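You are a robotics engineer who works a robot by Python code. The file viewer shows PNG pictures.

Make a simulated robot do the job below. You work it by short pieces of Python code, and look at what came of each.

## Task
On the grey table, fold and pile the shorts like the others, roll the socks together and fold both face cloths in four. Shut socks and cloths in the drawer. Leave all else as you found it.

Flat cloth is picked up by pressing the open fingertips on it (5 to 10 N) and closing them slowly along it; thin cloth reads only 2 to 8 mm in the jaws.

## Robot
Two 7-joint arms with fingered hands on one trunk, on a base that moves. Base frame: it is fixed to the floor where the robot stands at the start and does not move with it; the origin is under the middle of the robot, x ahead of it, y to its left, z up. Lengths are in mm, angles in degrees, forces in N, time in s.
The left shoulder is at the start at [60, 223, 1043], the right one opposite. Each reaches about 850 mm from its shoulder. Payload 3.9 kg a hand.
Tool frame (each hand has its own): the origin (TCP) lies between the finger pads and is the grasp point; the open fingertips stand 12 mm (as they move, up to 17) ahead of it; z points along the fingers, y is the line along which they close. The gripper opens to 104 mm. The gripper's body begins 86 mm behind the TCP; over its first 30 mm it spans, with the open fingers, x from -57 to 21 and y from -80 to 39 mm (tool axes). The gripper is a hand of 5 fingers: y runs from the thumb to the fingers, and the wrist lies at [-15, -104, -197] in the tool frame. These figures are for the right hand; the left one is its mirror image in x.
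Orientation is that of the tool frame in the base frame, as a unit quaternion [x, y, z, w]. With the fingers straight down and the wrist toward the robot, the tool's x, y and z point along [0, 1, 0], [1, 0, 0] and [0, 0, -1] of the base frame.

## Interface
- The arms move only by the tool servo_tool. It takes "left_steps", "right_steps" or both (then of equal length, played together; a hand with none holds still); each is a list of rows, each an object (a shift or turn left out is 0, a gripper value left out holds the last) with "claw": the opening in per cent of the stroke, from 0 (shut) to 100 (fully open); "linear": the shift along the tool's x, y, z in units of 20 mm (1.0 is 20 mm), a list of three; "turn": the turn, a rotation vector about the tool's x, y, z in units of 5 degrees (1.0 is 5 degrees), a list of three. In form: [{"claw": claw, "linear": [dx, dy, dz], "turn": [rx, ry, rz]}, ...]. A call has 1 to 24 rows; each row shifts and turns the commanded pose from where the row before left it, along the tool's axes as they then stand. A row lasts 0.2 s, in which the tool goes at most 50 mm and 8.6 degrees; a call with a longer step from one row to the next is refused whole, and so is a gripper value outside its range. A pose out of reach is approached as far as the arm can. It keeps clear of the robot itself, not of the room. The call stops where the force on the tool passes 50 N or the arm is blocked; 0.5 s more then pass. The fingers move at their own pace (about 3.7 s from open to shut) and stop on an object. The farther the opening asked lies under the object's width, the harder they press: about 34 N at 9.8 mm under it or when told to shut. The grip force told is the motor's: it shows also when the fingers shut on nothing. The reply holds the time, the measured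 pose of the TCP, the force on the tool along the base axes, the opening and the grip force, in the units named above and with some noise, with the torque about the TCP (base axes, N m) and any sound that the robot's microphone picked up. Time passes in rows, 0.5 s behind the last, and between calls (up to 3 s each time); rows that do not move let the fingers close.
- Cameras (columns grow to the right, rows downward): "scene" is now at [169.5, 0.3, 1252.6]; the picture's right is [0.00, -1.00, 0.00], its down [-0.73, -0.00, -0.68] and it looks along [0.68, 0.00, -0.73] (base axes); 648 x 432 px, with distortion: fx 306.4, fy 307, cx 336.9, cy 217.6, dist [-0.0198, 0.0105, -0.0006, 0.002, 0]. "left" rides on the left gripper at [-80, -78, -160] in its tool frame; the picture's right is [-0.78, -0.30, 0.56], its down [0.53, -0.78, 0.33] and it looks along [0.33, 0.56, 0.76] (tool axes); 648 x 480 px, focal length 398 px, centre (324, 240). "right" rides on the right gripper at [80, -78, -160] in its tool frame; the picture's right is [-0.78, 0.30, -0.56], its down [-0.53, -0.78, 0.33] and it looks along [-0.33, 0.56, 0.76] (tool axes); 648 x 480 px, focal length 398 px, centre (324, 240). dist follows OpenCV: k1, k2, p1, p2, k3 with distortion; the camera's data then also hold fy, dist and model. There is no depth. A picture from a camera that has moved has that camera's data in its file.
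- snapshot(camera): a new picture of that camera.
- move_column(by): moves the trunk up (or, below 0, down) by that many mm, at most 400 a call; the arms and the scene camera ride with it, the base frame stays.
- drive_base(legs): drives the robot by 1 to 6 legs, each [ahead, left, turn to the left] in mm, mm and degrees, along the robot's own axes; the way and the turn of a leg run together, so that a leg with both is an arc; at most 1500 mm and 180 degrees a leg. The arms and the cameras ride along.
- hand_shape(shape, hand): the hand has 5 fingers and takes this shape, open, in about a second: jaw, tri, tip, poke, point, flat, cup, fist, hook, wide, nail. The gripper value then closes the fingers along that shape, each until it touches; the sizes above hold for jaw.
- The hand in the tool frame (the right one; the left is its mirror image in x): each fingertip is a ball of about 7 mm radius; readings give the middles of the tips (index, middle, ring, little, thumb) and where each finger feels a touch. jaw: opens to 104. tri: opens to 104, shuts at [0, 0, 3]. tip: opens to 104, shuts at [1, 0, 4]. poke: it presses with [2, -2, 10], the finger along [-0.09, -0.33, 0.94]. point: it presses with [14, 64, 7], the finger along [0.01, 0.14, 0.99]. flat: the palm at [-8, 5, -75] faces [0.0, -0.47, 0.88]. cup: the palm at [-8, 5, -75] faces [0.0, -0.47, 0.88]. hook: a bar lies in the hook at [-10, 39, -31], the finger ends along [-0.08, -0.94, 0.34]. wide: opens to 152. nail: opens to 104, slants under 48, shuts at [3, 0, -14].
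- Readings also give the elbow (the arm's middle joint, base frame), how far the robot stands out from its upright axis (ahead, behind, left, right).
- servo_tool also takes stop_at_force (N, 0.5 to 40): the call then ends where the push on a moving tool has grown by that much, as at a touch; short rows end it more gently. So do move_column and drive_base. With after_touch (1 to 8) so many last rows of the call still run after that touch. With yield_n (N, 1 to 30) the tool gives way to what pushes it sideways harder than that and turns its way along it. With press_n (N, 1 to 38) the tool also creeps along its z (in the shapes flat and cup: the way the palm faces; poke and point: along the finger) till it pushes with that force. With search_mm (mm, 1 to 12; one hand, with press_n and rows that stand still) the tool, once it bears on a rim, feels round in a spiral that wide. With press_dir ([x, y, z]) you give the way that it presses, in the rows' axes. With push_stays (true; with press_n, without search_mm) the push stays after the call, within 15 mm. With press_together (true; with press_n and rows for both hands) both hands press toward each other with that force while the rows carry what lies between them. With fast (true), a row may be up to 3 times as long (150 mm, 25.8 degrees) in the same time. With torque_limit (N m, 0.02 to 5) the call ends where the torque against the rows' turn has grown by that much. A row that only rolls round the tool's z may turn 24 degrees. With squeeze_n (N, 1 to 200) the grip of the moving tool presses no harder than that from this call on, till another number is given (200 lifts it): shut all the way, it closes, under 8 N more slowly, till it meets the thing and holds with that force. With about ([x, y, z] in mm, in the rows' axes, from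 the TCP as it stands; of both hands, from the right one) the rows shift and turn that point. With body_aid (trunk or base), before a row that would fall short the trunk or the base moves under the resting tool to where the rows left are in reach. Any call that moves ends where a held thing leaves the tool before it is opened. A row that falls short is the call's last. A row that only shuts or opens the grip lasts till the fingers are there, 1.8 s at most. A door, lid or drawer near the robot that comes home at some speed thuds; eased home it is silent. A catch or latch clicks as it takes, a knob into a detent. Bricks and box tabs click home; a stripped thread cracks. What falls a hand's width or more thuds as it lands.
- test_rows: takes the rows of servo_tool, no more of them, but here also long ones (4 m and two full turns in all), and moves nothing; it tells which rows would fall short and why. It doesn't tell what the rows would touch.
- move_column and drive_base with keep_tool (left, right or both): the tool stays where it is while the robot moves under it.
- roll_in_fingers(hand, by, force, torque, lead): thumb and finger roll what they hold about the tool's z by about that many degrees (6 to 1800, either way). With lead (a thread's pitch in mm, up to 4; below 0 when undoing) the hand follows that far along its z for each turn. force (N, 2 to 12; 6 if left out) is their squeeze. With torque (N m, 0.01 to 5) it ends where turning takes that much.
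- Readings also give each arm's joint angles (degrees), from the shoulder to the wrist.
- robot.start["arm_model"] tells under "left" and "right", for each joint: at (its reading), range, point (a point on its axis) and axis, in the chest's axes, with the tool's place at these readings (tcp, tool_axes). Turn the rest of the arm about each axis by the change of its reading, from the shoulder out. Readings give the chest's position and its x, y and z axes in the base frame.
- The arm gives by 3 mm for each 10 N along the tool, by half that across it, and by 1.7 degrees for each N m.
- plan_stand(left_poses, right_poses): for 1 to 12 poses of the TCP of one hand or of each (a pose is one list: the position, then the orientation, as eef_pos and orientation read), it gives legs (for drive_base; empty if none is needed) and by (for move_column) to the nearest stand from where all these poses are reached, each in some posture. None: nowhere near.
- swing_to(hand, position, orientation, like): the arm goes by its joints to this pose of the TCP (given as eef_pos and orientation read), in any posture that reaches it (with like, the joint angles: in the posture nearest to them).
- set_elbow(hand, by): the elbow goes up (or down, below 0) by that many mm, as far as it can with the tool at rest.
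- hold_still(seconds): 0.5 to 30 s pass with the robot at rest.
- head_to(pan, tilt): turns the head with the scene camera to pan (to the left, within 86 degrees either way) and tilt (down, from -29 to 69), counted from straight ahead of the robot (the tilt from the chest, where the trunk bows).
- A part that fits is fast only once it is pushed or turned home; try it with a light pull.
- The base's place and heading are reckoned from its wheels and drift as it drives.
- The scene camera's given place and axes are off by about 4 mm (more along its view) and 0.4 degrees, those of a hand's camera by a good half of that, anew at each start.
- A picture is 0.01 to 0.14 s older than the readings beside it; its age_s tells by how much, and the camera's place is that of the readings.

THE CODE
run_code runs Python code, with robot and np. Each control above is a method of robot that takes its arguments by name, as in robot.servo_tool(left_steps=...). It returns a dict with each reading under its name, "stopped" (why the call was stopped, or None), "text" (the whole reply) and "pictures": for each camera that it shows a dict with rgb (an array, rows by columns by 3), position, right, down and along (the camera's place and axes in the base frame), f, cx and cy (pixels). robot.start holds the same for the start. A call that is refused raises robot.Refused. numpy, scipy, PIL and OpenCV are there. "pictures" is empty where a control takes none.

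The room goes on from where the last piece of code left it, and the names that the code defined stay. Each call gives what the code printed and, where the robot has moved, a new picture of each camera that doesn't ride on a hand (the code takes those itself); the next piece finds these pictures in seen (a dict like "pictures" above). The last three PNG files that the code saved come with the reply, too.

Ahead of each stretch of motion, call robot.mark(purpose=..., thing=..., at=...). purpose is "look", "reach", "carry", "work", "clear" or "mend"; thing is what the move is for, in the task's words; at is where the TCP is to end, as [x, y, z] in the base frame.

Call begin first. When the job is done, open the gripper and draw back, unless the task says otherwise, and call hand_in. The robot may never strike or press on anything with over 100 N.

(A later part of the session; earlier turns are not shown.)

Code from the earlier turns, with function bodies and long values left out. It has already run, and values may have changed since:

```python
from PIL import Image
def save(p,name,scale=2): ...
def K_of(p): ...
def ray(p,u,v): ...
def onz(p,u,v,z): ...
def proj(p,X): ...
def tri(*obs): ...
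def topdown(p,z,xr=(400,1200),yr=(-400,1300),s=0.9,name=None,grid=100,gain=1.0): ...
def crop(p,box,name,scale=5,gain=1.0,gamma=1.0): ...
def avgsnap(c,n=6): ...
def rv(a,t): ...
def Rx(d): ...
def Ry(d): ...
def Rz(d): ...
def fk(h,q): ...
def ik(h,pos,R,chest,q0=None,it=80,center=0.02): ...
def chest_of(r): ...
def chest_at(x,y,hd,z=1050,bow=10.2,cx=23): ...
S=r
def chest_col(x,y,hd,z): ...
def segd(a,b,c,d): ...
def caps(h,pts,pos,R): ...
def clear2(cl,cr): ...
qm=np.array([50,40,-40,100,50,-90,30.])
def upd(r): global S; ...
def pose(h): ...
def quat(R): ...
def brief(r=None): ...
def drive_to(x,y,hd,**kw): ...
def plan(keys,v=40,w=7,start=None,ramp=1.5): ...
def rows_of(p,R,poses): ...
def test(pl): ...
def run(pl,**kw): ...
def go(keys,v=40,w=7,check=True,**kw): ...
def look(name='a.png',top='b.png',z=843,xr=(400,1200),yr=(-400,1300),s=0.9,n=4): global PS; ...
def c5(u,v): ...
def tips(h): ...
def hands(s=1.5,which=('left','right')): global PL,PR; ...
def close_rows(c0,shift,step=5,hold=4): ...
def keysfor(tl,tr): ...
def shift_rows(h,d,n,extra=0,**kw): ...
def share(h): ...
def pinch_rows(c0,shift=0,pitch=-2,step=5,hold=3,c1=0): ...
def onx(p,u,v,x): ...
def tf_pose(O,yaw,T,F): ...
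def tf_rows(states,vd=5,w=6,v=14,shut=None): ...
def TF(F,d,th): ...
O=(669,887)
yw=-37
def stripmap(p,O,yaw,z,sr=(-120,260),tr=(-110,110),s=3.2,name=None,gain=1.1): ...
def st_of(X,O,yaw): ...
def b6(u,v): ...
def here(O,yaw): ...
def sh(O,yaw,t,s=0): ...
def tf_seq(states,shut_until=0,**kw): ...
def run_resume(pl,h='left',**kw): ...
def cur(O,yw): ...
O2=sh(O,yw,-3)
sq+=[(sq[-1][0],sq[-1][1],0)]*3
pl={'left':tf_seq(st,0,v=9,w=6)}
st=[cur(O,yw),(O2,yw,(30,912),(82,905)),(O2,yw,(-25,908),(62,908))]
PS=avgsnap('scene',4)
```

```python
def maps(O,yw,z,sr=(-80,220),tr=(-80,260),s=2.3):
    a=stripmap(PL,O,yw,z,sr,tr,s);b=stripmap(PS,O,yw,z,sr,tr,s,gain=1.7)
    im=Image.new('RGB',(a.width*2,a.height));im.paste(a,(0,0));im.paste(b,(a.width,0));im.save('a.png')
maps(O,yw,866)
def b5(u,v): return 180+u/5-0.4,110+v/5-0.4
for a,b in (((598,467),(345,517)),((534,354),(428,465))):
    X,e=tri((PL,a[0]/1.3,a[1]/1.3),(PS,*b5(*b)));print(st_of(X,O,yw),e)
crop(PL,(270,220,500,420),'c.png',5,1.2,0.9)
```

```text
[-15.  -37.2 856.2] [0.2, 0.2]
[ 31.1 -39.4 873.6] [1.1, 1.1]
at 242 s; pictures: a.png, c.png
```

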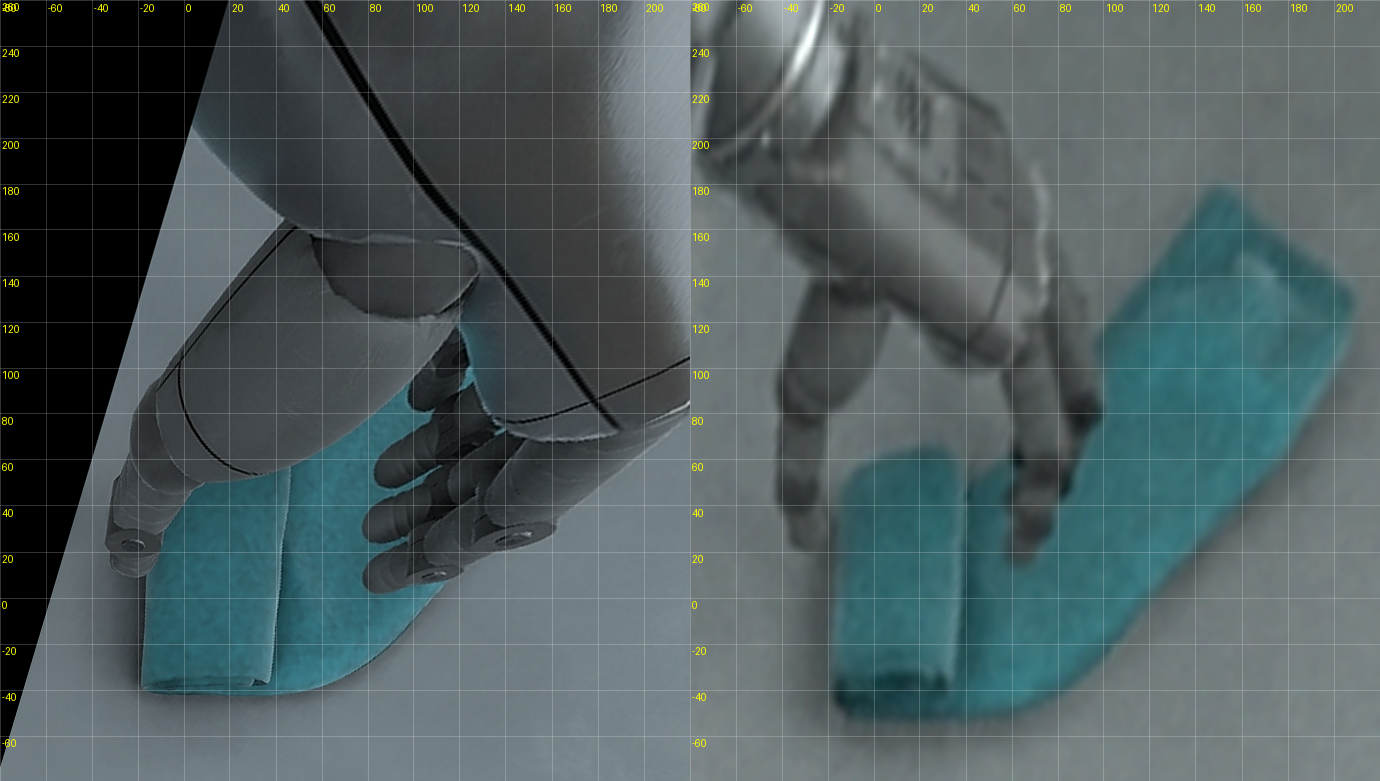

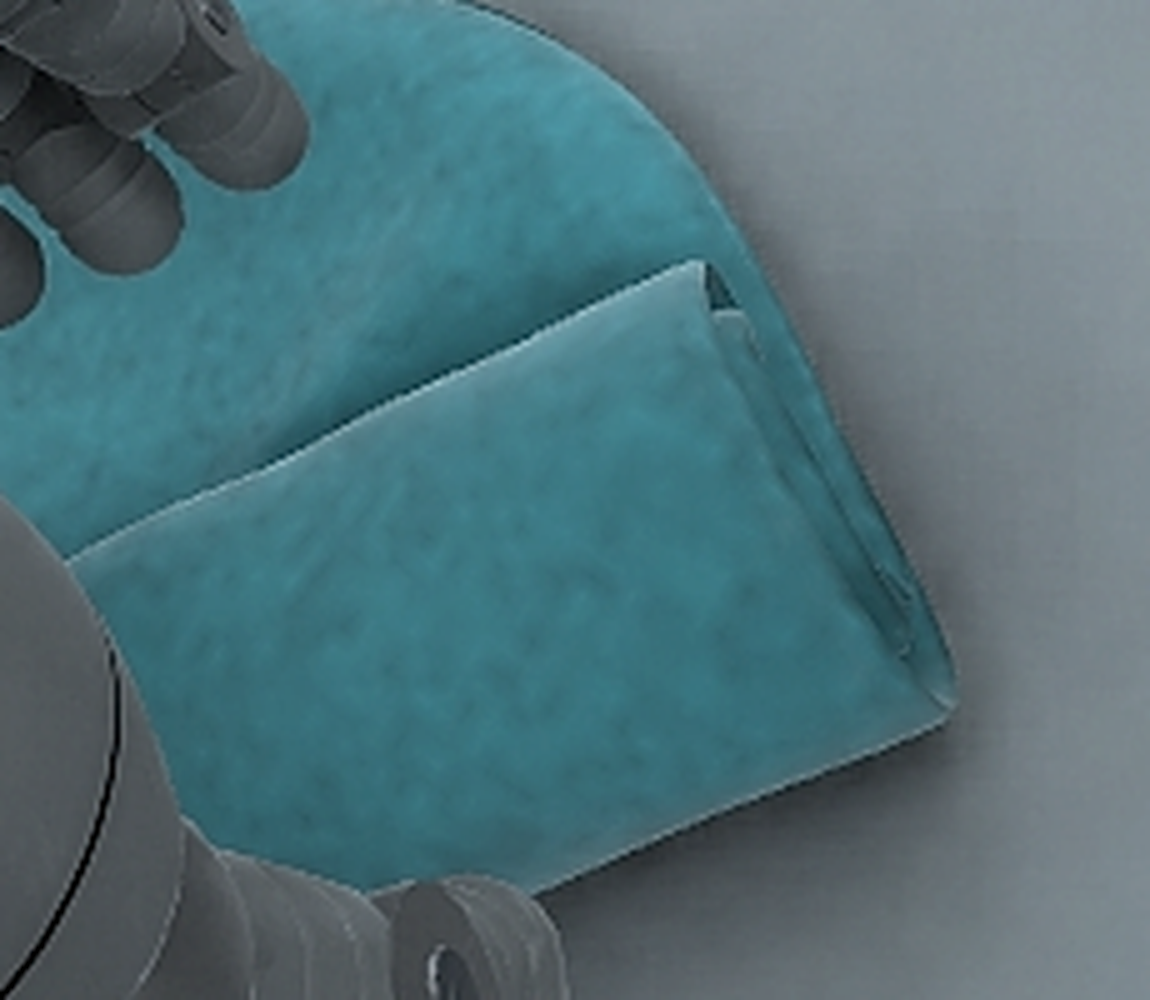

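```python
O3=sh(O,yw,1)
st=[cur(O,yw),(O3,yw,(-32,888),(26,895)),(O3,yw,(-31,863),(25,874)),(O3,yw,(-2,862.5),(26,872.5))]
sq=tf_seq(st,0,v=9,w=4,vd=4.5);sq+=[(sq[-1][0],sq[-1][1],0)]*3
robot.mark(purpose='work',thing='socks: roll',at=sq[-1][0].round().tolist())
r=run_resume({'left':sq},squeeze_n=12);brief();print(share('left'),here(O,yw),S.get('left_touch'))
hands(1.3,('left',));crop(PL,(250,200,480,430),'a.png',4,1.2,0.9)
PS=avgsnap('scene',4);crop(PS,(180,110,340,240),'b.png',5,1.7,0.9)
```

```text
t 246.9 stopped: None base [274.1, 458.8, 13.0] chest [246.5, 453.3, 1257.6]
  left [678.2, 881.7, 873.8] F [-0.2, 0.6, 5.7] open 16.2 grip 11.6 q [45, 65, -70, 81, 141, -31, -83] elb [281.0, 988.0, 1153.0]
  right [762.6, 190.4, 1009.9] F [0.4, -0.1, -0.5] open 61.2 grip 0.1 q [-45, 89, 32, 124, 52, -40, 36] elb [425.0, -70.0, 1250.0]
   left_mean force : [-0.2, 0.56, 5.56]
   right_mean force : [0.38, -0.18, -0.36]
   left joints allow a turn about the tool's z of : [130.0, -20.0]
[9. 6. 2.] (array([  3.1,   1.4, 870.7]), array([ 25.2,   3.3, 875.8])) None
at 247 s; pictures: scene, c.png, a.png, b.png
```

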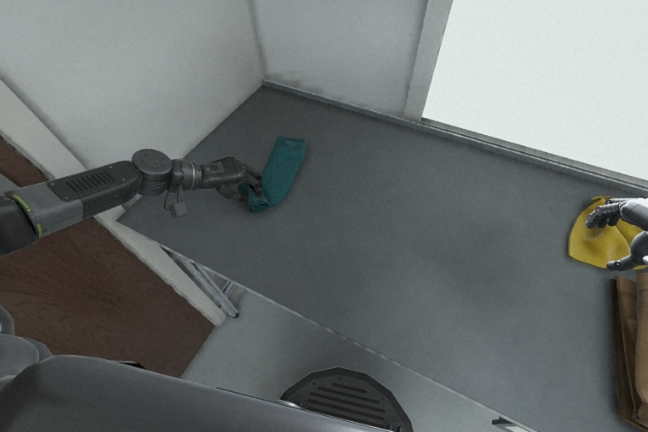

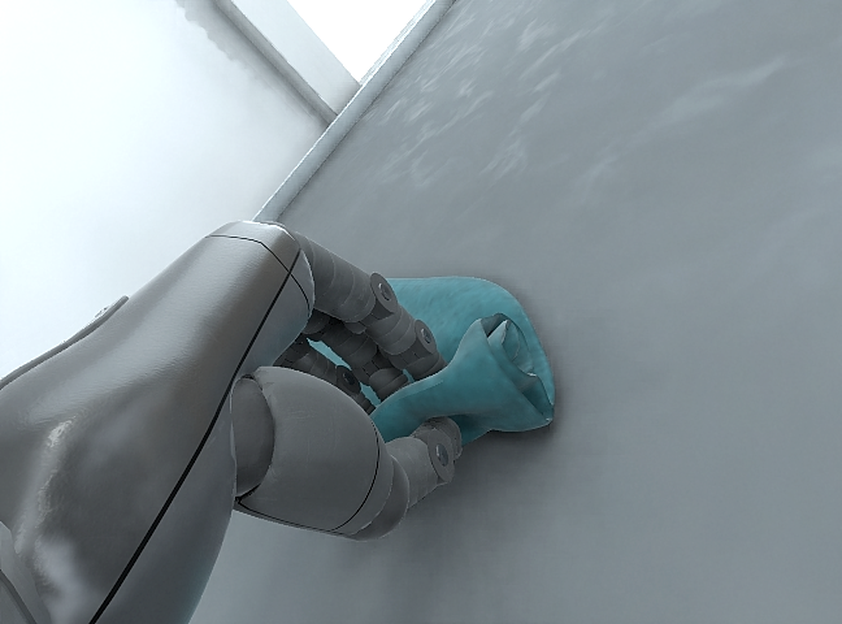

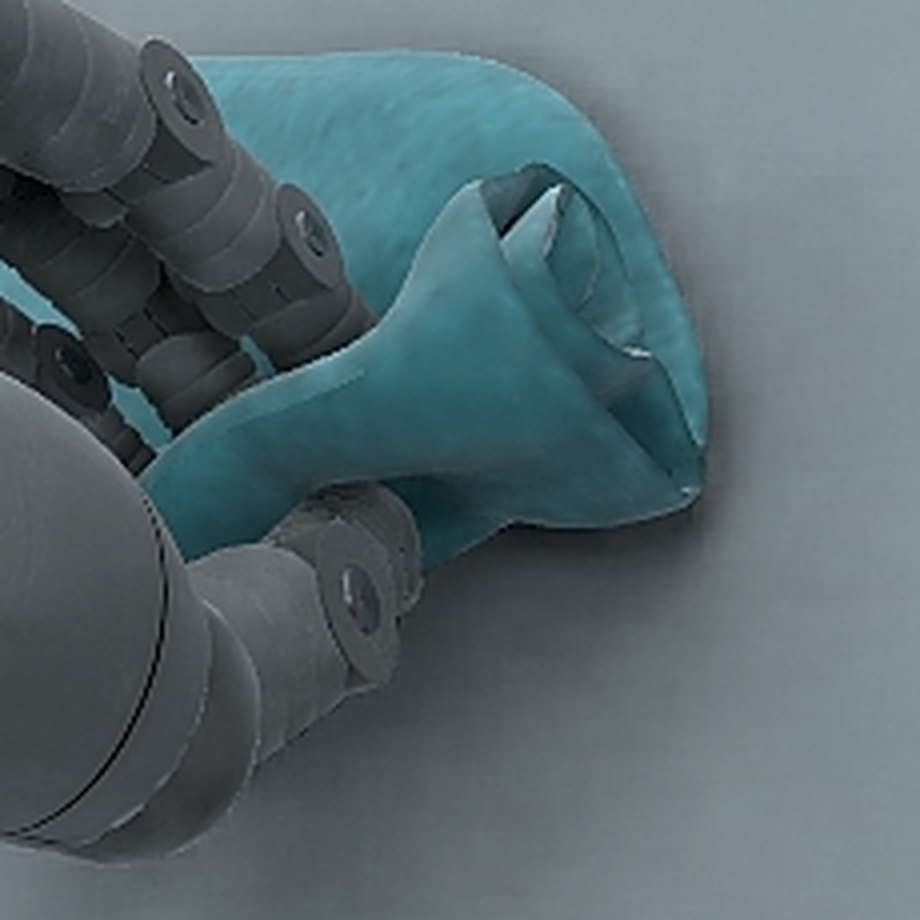

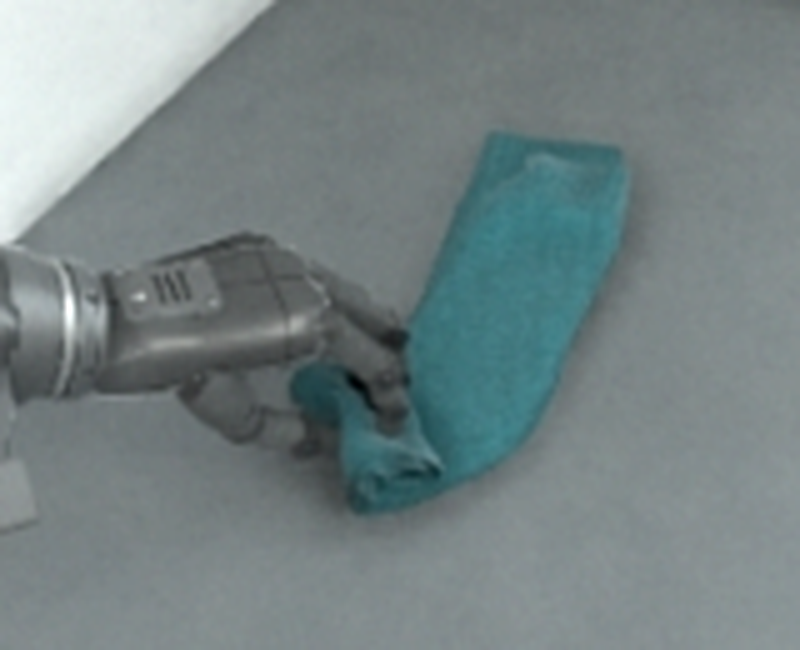

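```python
Fw=np.array([691,874.]);dr=np.array([-92,9.])
Oa=tuple(Fw);Ob=tuple(Fw+dr);yw4=-9;O4=tuple(np.array([724,861.])+dr)
st=[(Oa,yw,*TF((0,873),22,-20)),(tuple(Fw+dr*0.3),yw,*TF((0,884),22,-10)),(Ob,yw,*TF((0,886),22,8)),(O4,yw4,*TF((0,888),22,68))]
pl={'left':tf_seq(st,3,v=12,w=6.5)};print(len(pl['left']),test(pl))
robot.mark(purpose='work',thing='socks: roll',at=pl['left'][-1][0].round().tolist())
r=run(pl);brief();print(here(O4,yw4))
hands(1.3,('left',))
PS=avgsnap('scene',4);crop(PS,(160,110,320,240),'b.png',5,1.7,0.9)
```

```text
20 every row is in reach
t 251.7 stopped: None base [274.1, 458.8, 13.0] chest [248.1, 453.1, 1257.3]
  left [631.6, 869.4, 896.5] F [0.9, 1.6, -2.4] open 9.4 grip 12.2 q [76, 25, -104, 42, 94, -99, -4] elb [495.0, 865.0, 1180.0]
  right [763.5, 190.3, 1009.5] F [0.3, 0.2, -0.3] open 61.2 grip 0.1 q [-45, 89, 32, 124, 52, -40, 36] elb [425.0, -70.0, 1250.0]
   left joints allow a turn about the tool's z of : [20.0, -90.0]
(array([ -6. ,  -1.6, 905. ]), array([6.000e-01, 1.600e+00, 8.851e+02]))
at 252 s; pictures: scene, c.png, b.png
```

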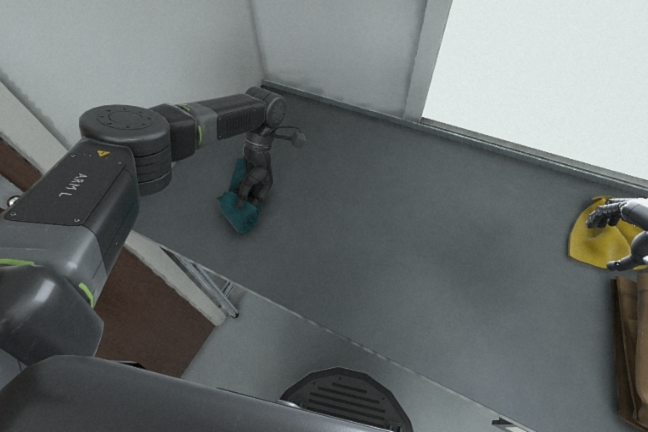

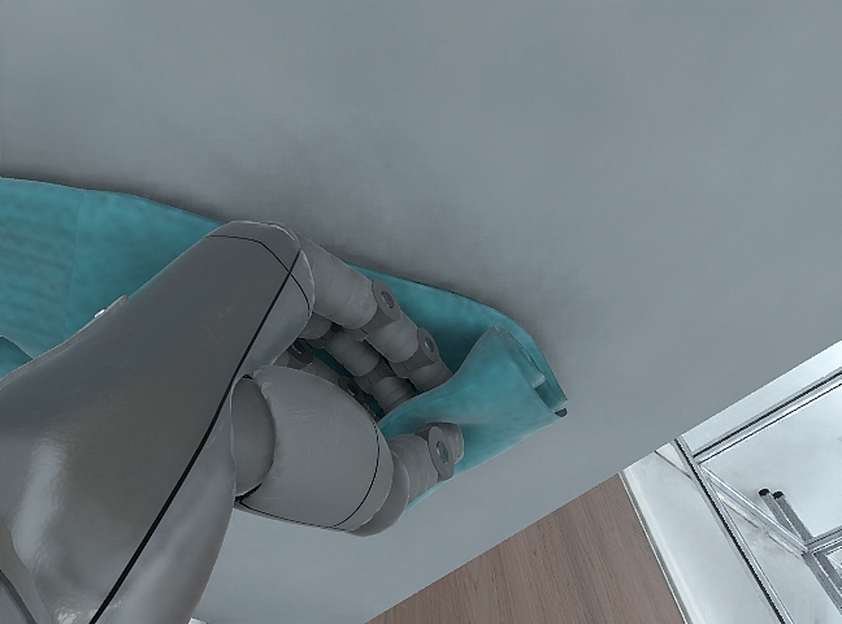

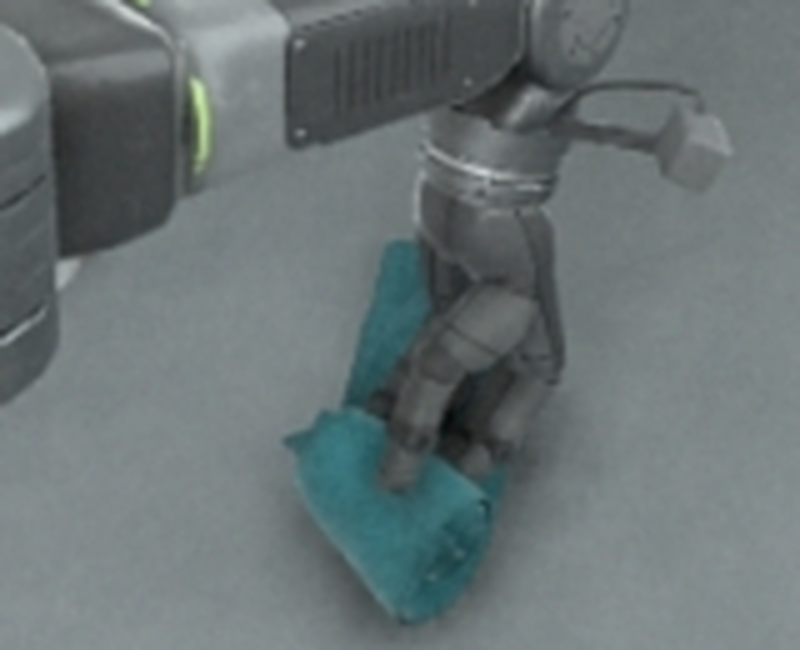

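```python
y5=0
st=[(O4,yw4,*TF((0,885),22,68)),(O4,yw4,(4,901),(23,877)),(O4,-4,(20,898),(54,874)),(O4,y5,(44,889),(86,874))]
pl={'left':tf_seq(st,0,v=9,w=6)};print(len(pl['left']),test(pl))
robot.mark(purpose='work',thing='socks: roll',at=pl['left'][-1][0].round().tolist())
r=run_resume(pl);brief();print(here(O4,y5))
st=[cur(O4,y5),(O4,y5,(32,920),(84,912)),(O4,y5,(-28,916),(62,916))]
r=run_resume({'left':tf_seq(st,0,v=14)});brief()
hands(1.3,('left',))
PS=avgsnap('scene',4);crop(PS,(160,110,320,240),'b.png',5,1.7,0.9)
maps(O4,y5,868,(-80,220),(-80,220))
```

```text
10 every row is in reach
t 254.2 stopped: None base [274.1, 458.8, 13.0] chest [247.5, 453.5, 1257.4]
  left [698.5, 869.7, 884.9] F [0.3, 0.1, -0.9] open 29.5 grip 0.0 q [78, 51, -99, 83, 77, -54, 24] elb [390.0, 965.0, 1208.0]
  right [763.4, 190.6, 1009.6] F [0.1, -0.1, -0.2] open 61.2 grip 0.1 q [-45, 89, 32, 124, 52, -40, 36] elb [425.0, -70.0, 1250.0]
   left joints allow a turn about the tool's z of : [80.0, -130.0]
(array([4.470e+01, 8.000e-01, 8.892e+02]), array([ 86. ,   1.7, 873.4]))
t 257.3 stopped: None base [274.1, 458.8, 13.0] chest [247.0, 453.6, 1257.4]
  left [648.4, 870.3, 920.4] F [0.0, -0.5, 0.0] open 75.2 grip 0.0 q [73, 71, -96, 110, 51, -41, 43] elb [284.0, 1002.0, 1220.0]
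  right [762.9, 190.7, 1009.8] F [0.4, 0.0, -0.1] open 61.2 grip 0.1 q [-45, 89, 32, 124, 52, -40, 36] elb [425.0, -70.0, 1250.0]
   left joints allow a turn about the tool's z of : [20.0, -140.0]
at 257 s; pictures: scene, c.png, b.png, a.png
```

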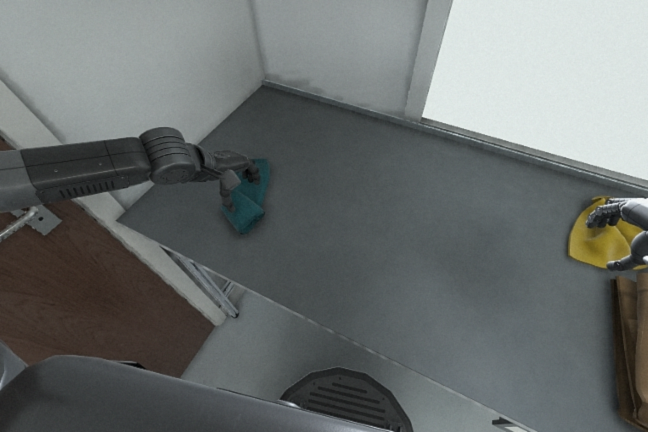

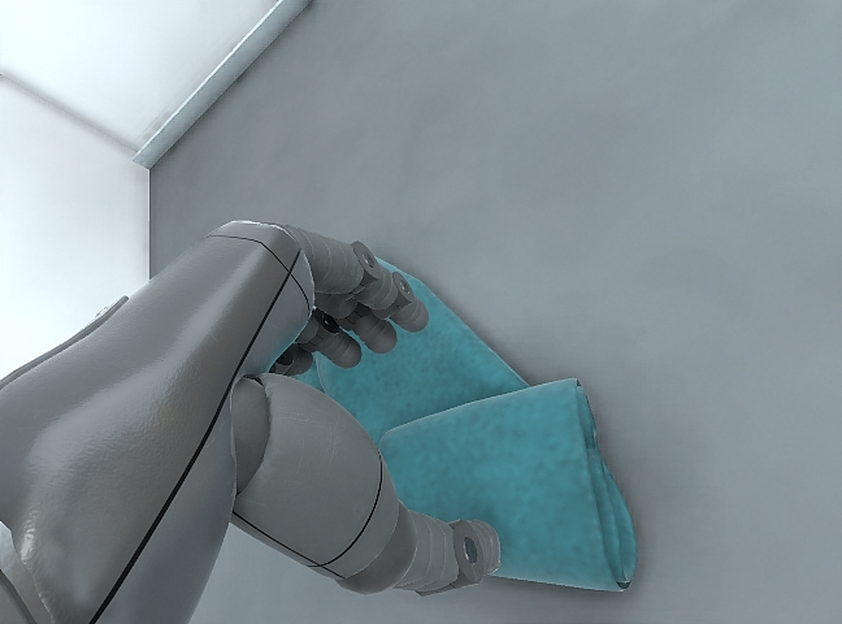

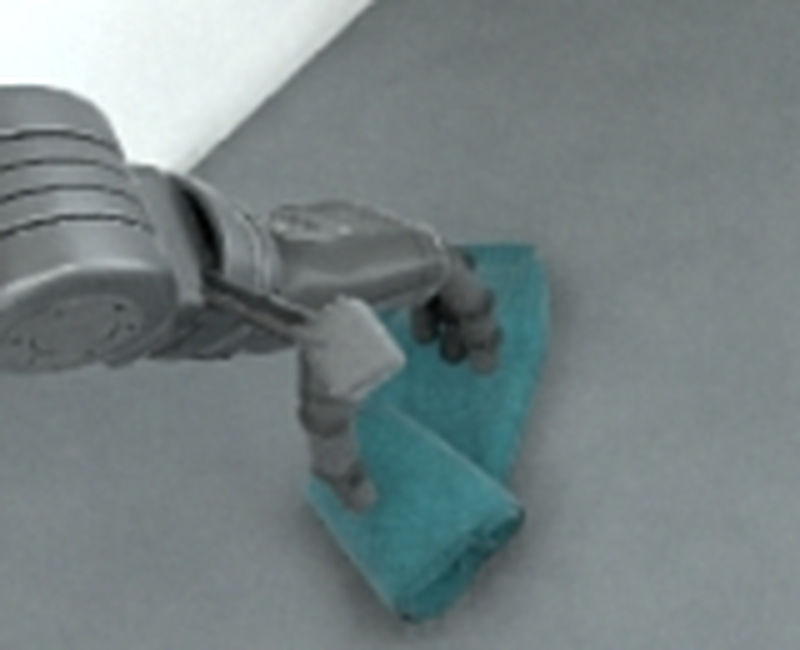

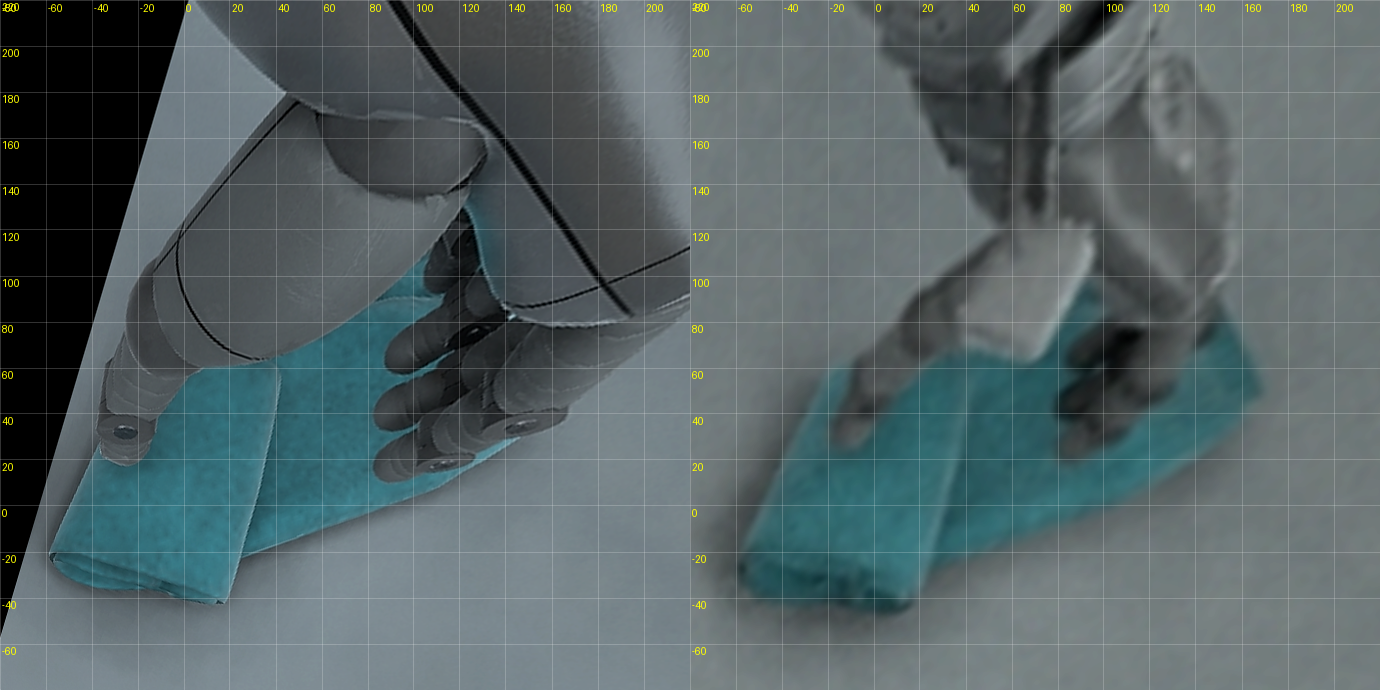

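```python
y5=-18;O5=sh(tuple(np.array(O4)+[-5,12]),y5,-7)
c0=cur(O4,0)
st=[c0,(O5,y5,(-53,893),(16,902)),(O5,y5,(-52,863),(15,875.5)),(O5,y5,(-13,862.5),(16,873.5))]
sq=tf_seq(st,0,v=9,w=4,vd=4.5);sq+=[(sq[-1][0],sq[-1][1],0)]*3
print(test({'left':sq}))
robot.mark(purpose='work',thing='socks: roll',at=sq[-1][0].round().tolist())
r=run_resume({'left':sq},squeeze_n=12);brief();print(share('left'),here(O5,y5),S.get('left_touch'))
hands(1.3,('left',));crop(PL,(250,200,480,430),'a.png',4,1.2,0.9)
PS=avgsnap('scene',4);crop(PS,(160,110,320,240),'b.png',5,1.7,0.9)
```

```text
every row is in reach
t 262.4 stopped: None base [274.1, 458.8, 13.0] chest [246.0, 453.3, 1257.4]
  left [626.0, 875.7, 874.2] F [-0.3, 0.6, 6.6] open 15.8 grip 11.9 q [41, 77, -79, 103, 53, 1, 16] elb [227.0, 1001.0, 1191.0]
  right [762.2, 190.4, 1010.2] F [0.7, 0.0, 0.1] open 61.2 grip 0.0 q [-45, 89, 32, 124, 52, -40, 36] elb [425.0, -70.0, 1250.0]
   left_mean force : [-0.51, 0.28, 6.37]
   right_mean force : [0.51, -0.01, -0.15]
   left joints allow a turn about the tool's z of : [0.0, 0.0]
[11.  7.  3.] (array([ -7.8,  -1.5, 868.9]), array([ 15.6,   3.2, 876. ])) None
at 262 s; pictures: scene, c.png, a.png, b.png
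```

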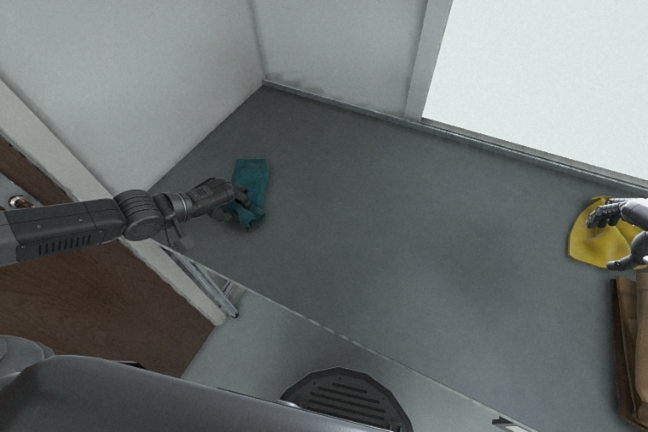

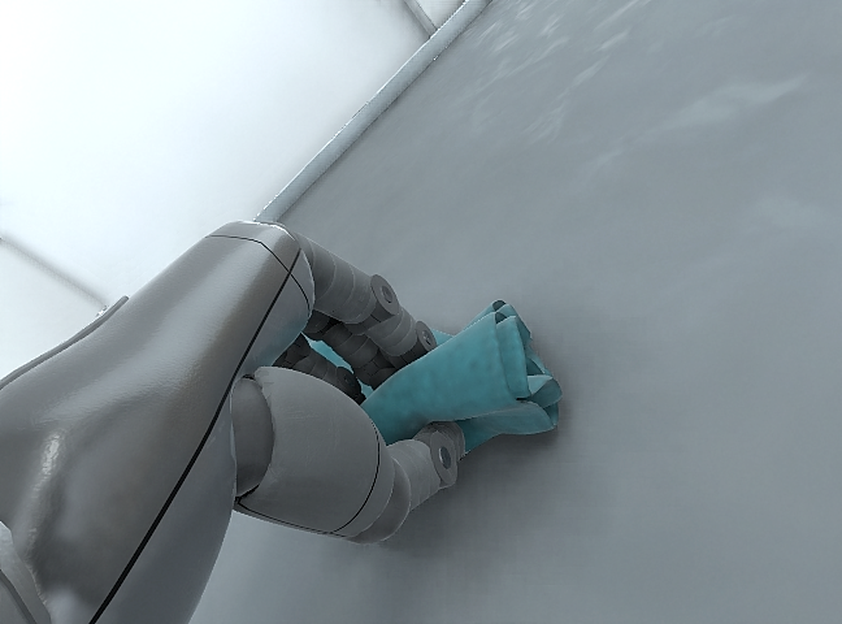

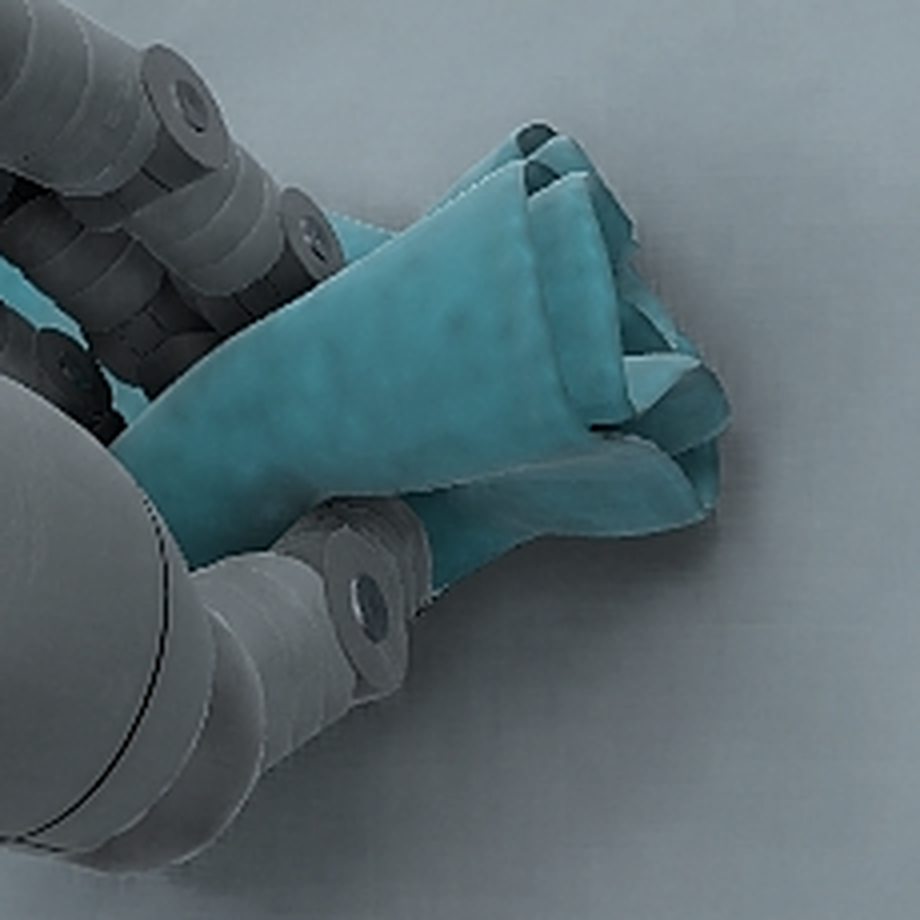

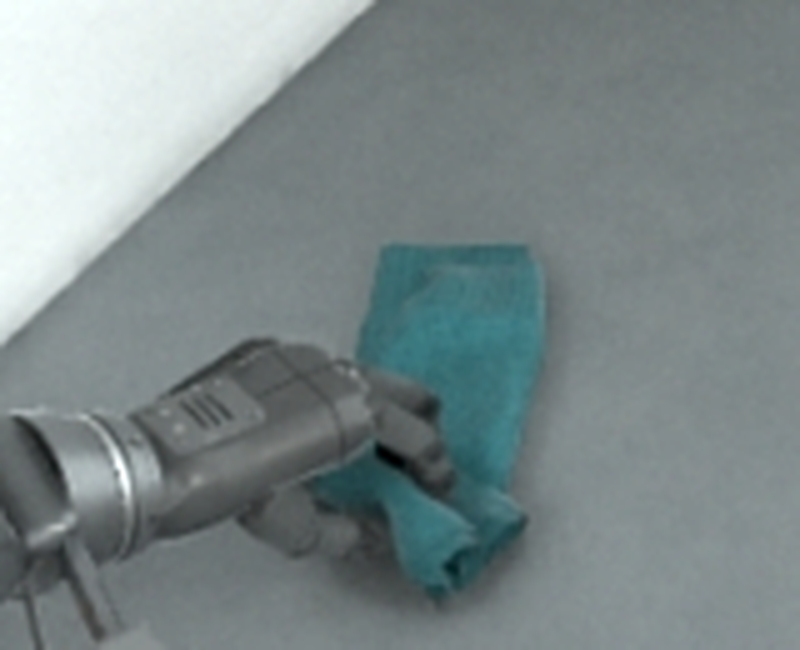

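```python
Fw=np.array(sh(O5,y5,0,16));dr=np.array([-70,-36.]);y6=28;O6=tuple(Fw+dr+[58,32])
st=[(tuple(Fw),y5,*TF((0,873.5),23,-20)),(tuple(Fw+dr*0.35),-14,*TF((0,886),23,-8)),(tuple(Fw+dr),0,*TF((0,890),23,12)),(O6,y6,*TF((0,893),23,67))]
pl={'left':tf_seq(st,3,v=10,w=6)};t=test(pl);print(len(pl['left']),t)
if not isinstance(t,dict):
    robot.mark(purpose='work',thing='socks: roll',at=pl['left'][-1][0].round().tolist())
    r=run(pl);brief();print(here(O6,y6))
    hands(1.3,('left',))
    PS=avgsnap('scene',4);crop(PS,(160,110,320,240),'b.png',5,1.7,0.9)
    maps(O6,y6,860,(-100,160),(-120,120),2.6)
```

```text
21 every row is in reach
t 267.6 stopped: None base [274.1, 458.8, 13.0] chest [248.2, 453.3, 1257.3]
  left [627.7, 865.9, 901.6] F [0.5, 2.7, -1.7] open 10.4 grip 11.9 q [66, 33, -72, 42, 85, -106, 23] elb [454.0, 898.0, 1146.0]
  right [763.9, 190.4, 1009.3] F [0.4, -0.1, 0.0] open 61.2 grip 0.1 q [-45, 89, 32, 124, 52, -40, 36] elb [425.0, -70.0, 1250.0]
   left joints allow a turn about the tool's z of : [40.0, -50.0]
(array([ -7.5,  -1.1, 912.5]), array([4.000e-01, 2.300e+00, 8.894e+02]))
at 268 s; pictures: scene, c.png, b.png, a.png
```

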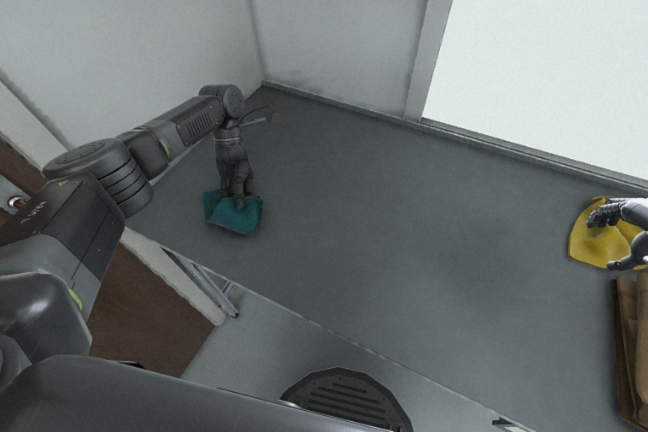

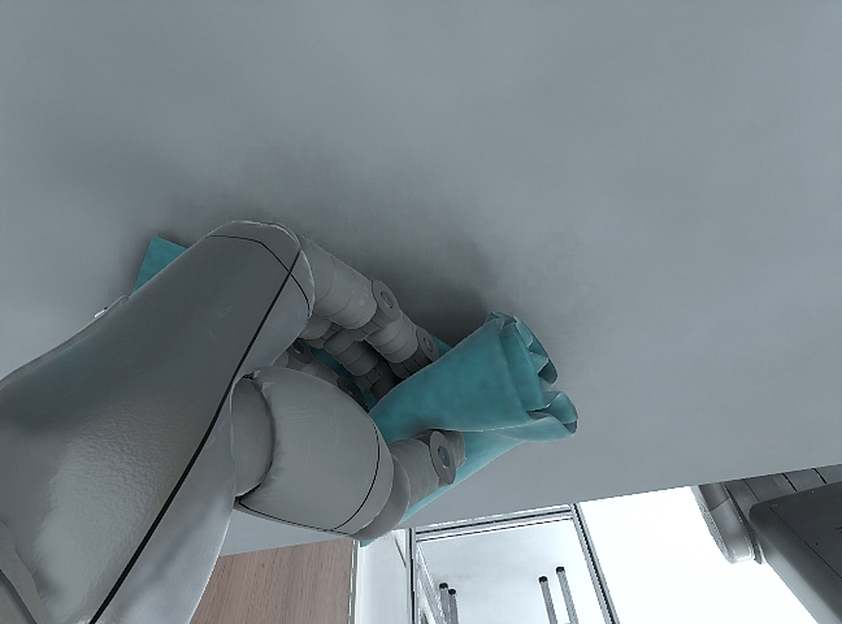

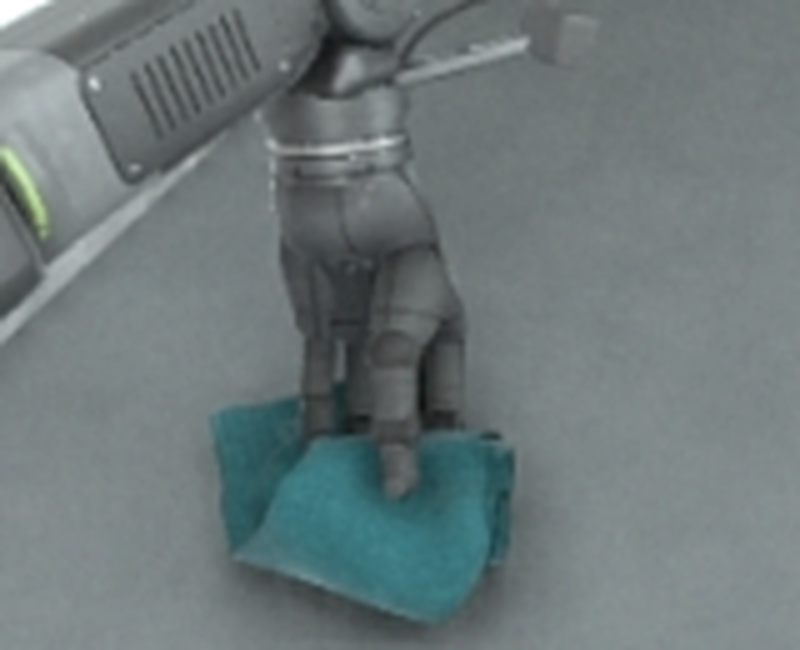

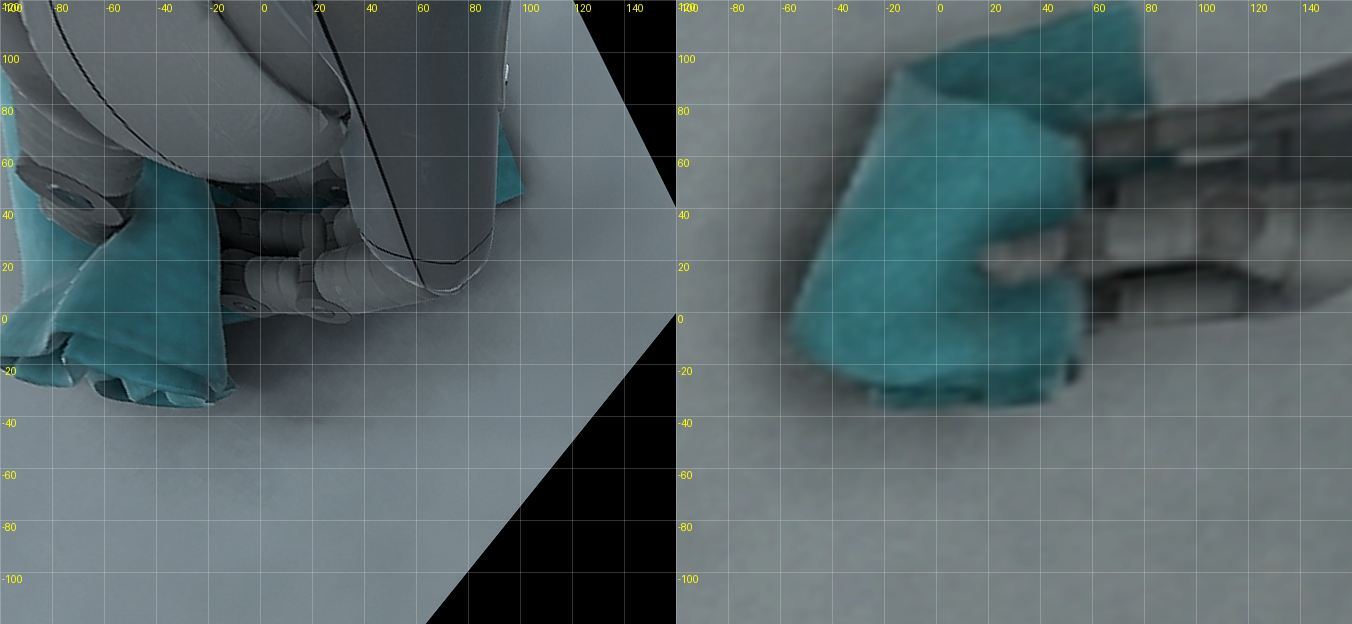

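```python
import inspect
print(O6,y6)
print(cur(O6,y6))
```

```text
(np.float64(628.0537853000978), np.float64(866.3983324759347)) 28
((np.float64(628.1946267689336), np.float64(866.133448198077)), 28, array([ -8.54265585, 911.67787175]), array([  0.94265585, 888.92212825]))
at 268 s; pictures: none, as the robot has not moved
```

```python
look('b.png',None);hands(1.5,('left',));maps(O6,y6,862,(-140,200),(-120,200),2.3)
print(brief(S) if callable(brief) else '')
```

```text
t 267.6 stopped: None base [274.1, 458.8, 13.0] chest [248.2, 453.3, 1257.3]
  left [627.7, 865.9, 901.6] F [0.5, 2.7, -1.7] open 10.4 grip 11.9 q [66, 33, -72, 42, 85, -106, 23] elb [454.0, 898.0, 1146.0]
  right [763.9, 190.4, 1009.3] F [0.4, -0.1, 0.0] open 61.2 grip 0.1 q [-45, 89, 32, 124, 52, -40, 36] elb [425.0, -70.0, 1250.0]
   left joints allow a turn about the tool's z of : [40.0, -50.0]
None
at 268 s; pictures: b.png, c.png, a.png
```

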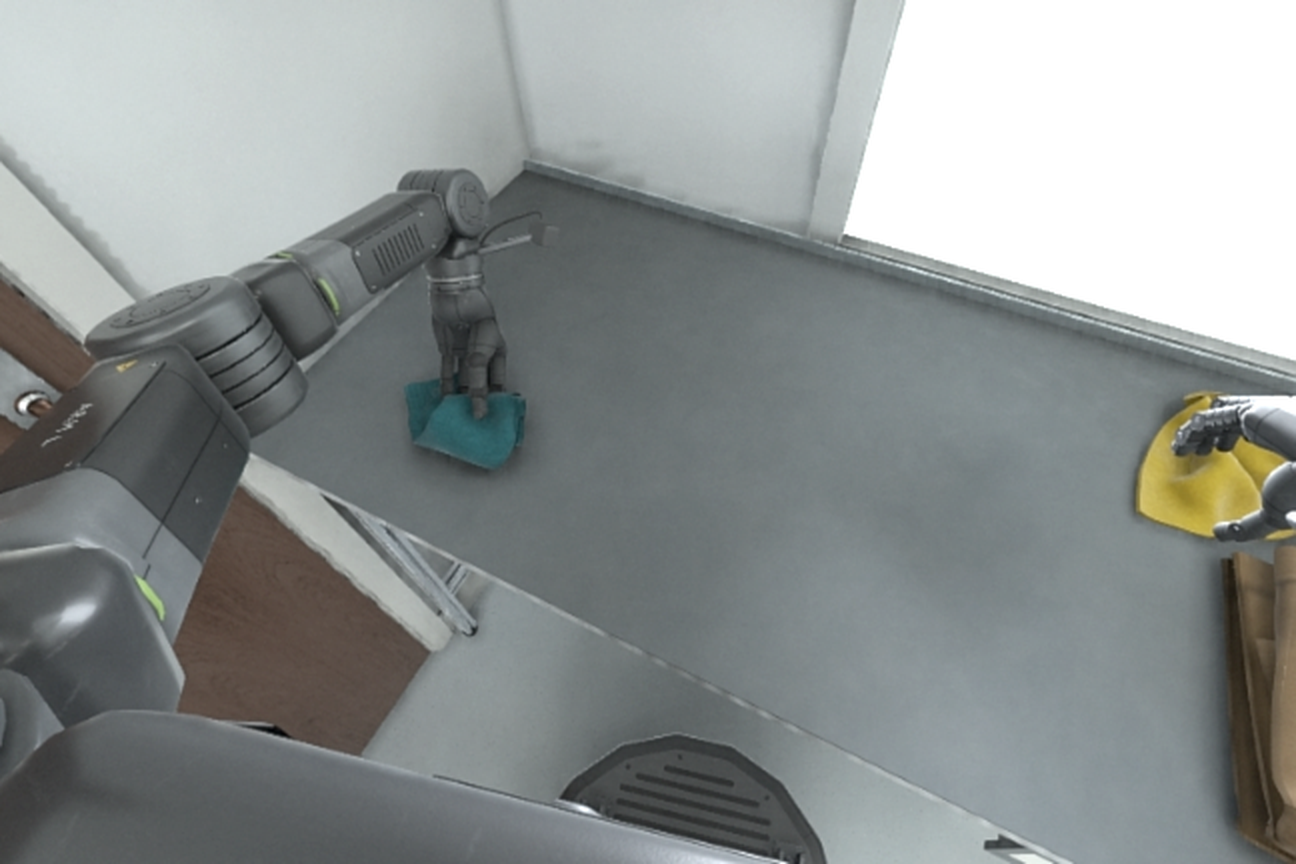

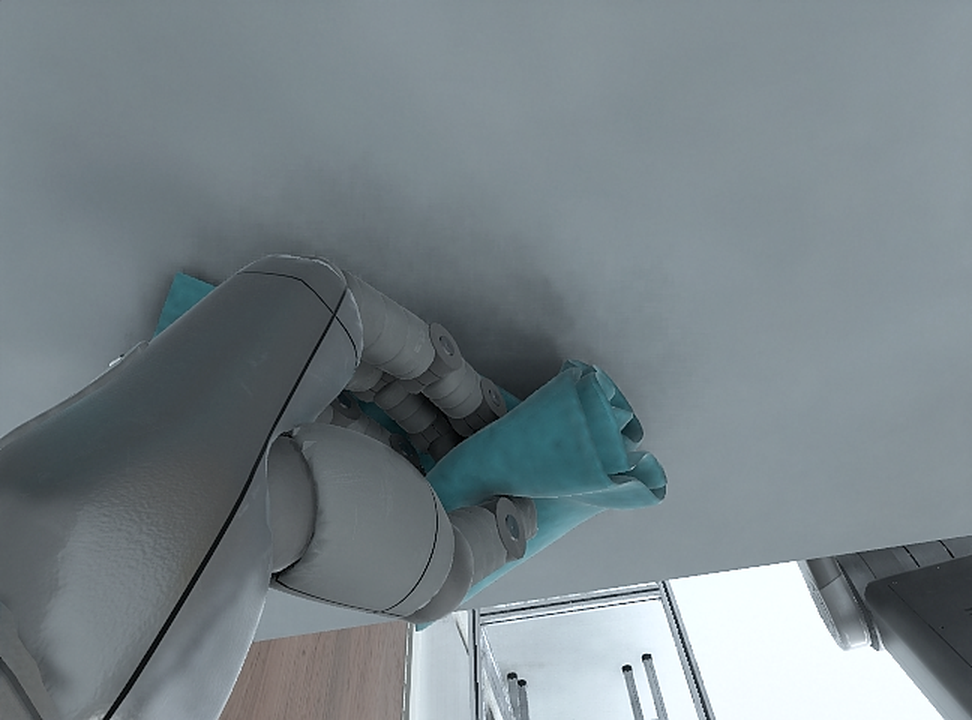

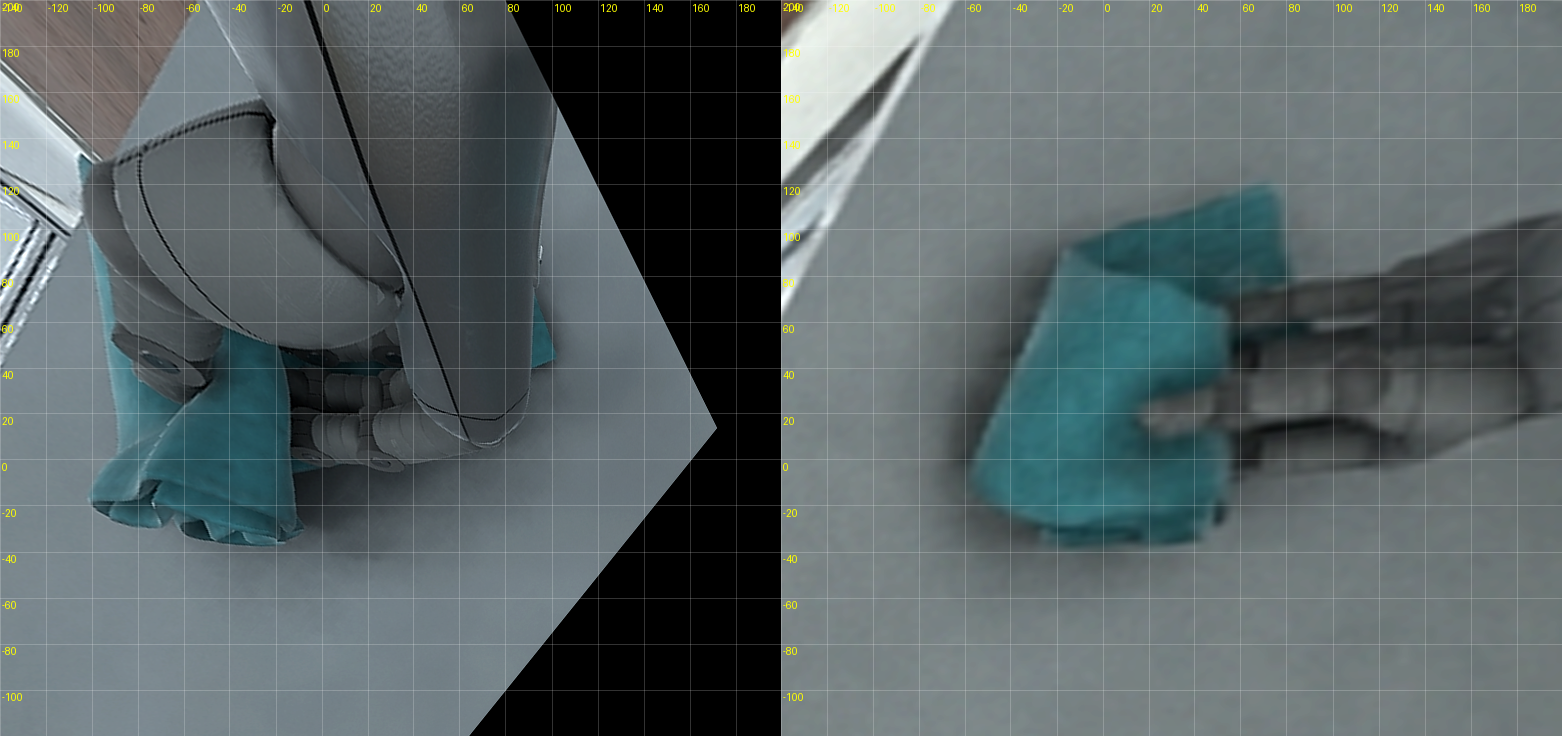

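```python
c0=cur(O6,y6)
y7=38;O7=sh(O6,y6,38,10)
st=[c0,(O7,y7,*TF((0,887),24.7,67)),(O7,y7,(4,903),(23,877)),(O7,y7,(20,900),(54,874)),(O7,y7,(46,891),(88,874))]
seq=tf_seq(st,1,v=9,w=6)
print(len(seq),test({'left':seq}))
q=qm(S,'left') if False else None
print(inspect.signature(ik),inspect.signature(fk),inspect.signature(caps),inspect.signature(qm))
for p,R,c in seq[::3]:
    w=p+R@np.array([15,-104,-197]);print(p.round(),c,w.round())
crop(PS,(170,160,300,260),'b.png',8,1.5,0.85)
```

```text
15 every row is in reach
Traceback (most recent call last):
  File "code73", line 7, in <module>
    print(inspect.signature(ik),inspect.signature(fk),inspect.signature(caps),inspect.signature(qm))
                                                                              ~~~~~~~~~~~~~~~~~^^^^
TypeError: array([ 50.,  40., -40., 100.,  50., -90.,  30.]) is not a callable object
at 268 s; pictures: scene
```

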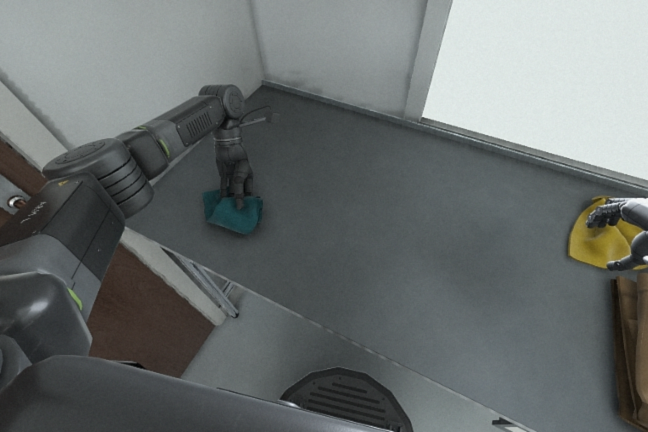

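```python
for p,R,c in seq[::2]:
    w=p+R@np.array([15,-104,-197]);print(p.round(),c,w.round())
crop(PS,(170,160,300,260),'b.png',8,1.5,0.85)
```

```text
[626. 873. 901.] 0 [ 741.  957. 1073.]
[622. 889. 901.] 0 [ 730.  980. 1073.]
[618. 904. 900.] 0 [ 719. 1002. 1072.]
[627. 911. 895.] 14.6 [ 707.  992. 1087.]
[638. 919. 892.] 20.4 [ 690.  979. 1100.]
[650. 929. 890.] 27.2 [ 670.  963. 1109.]
[661. 938. 888.] 28.4 [ 658.  954. 1111.]
[673. 947. 886.] 29.6 [ 646.  945. 1107.]
at 268 s; pictures: b.png
```

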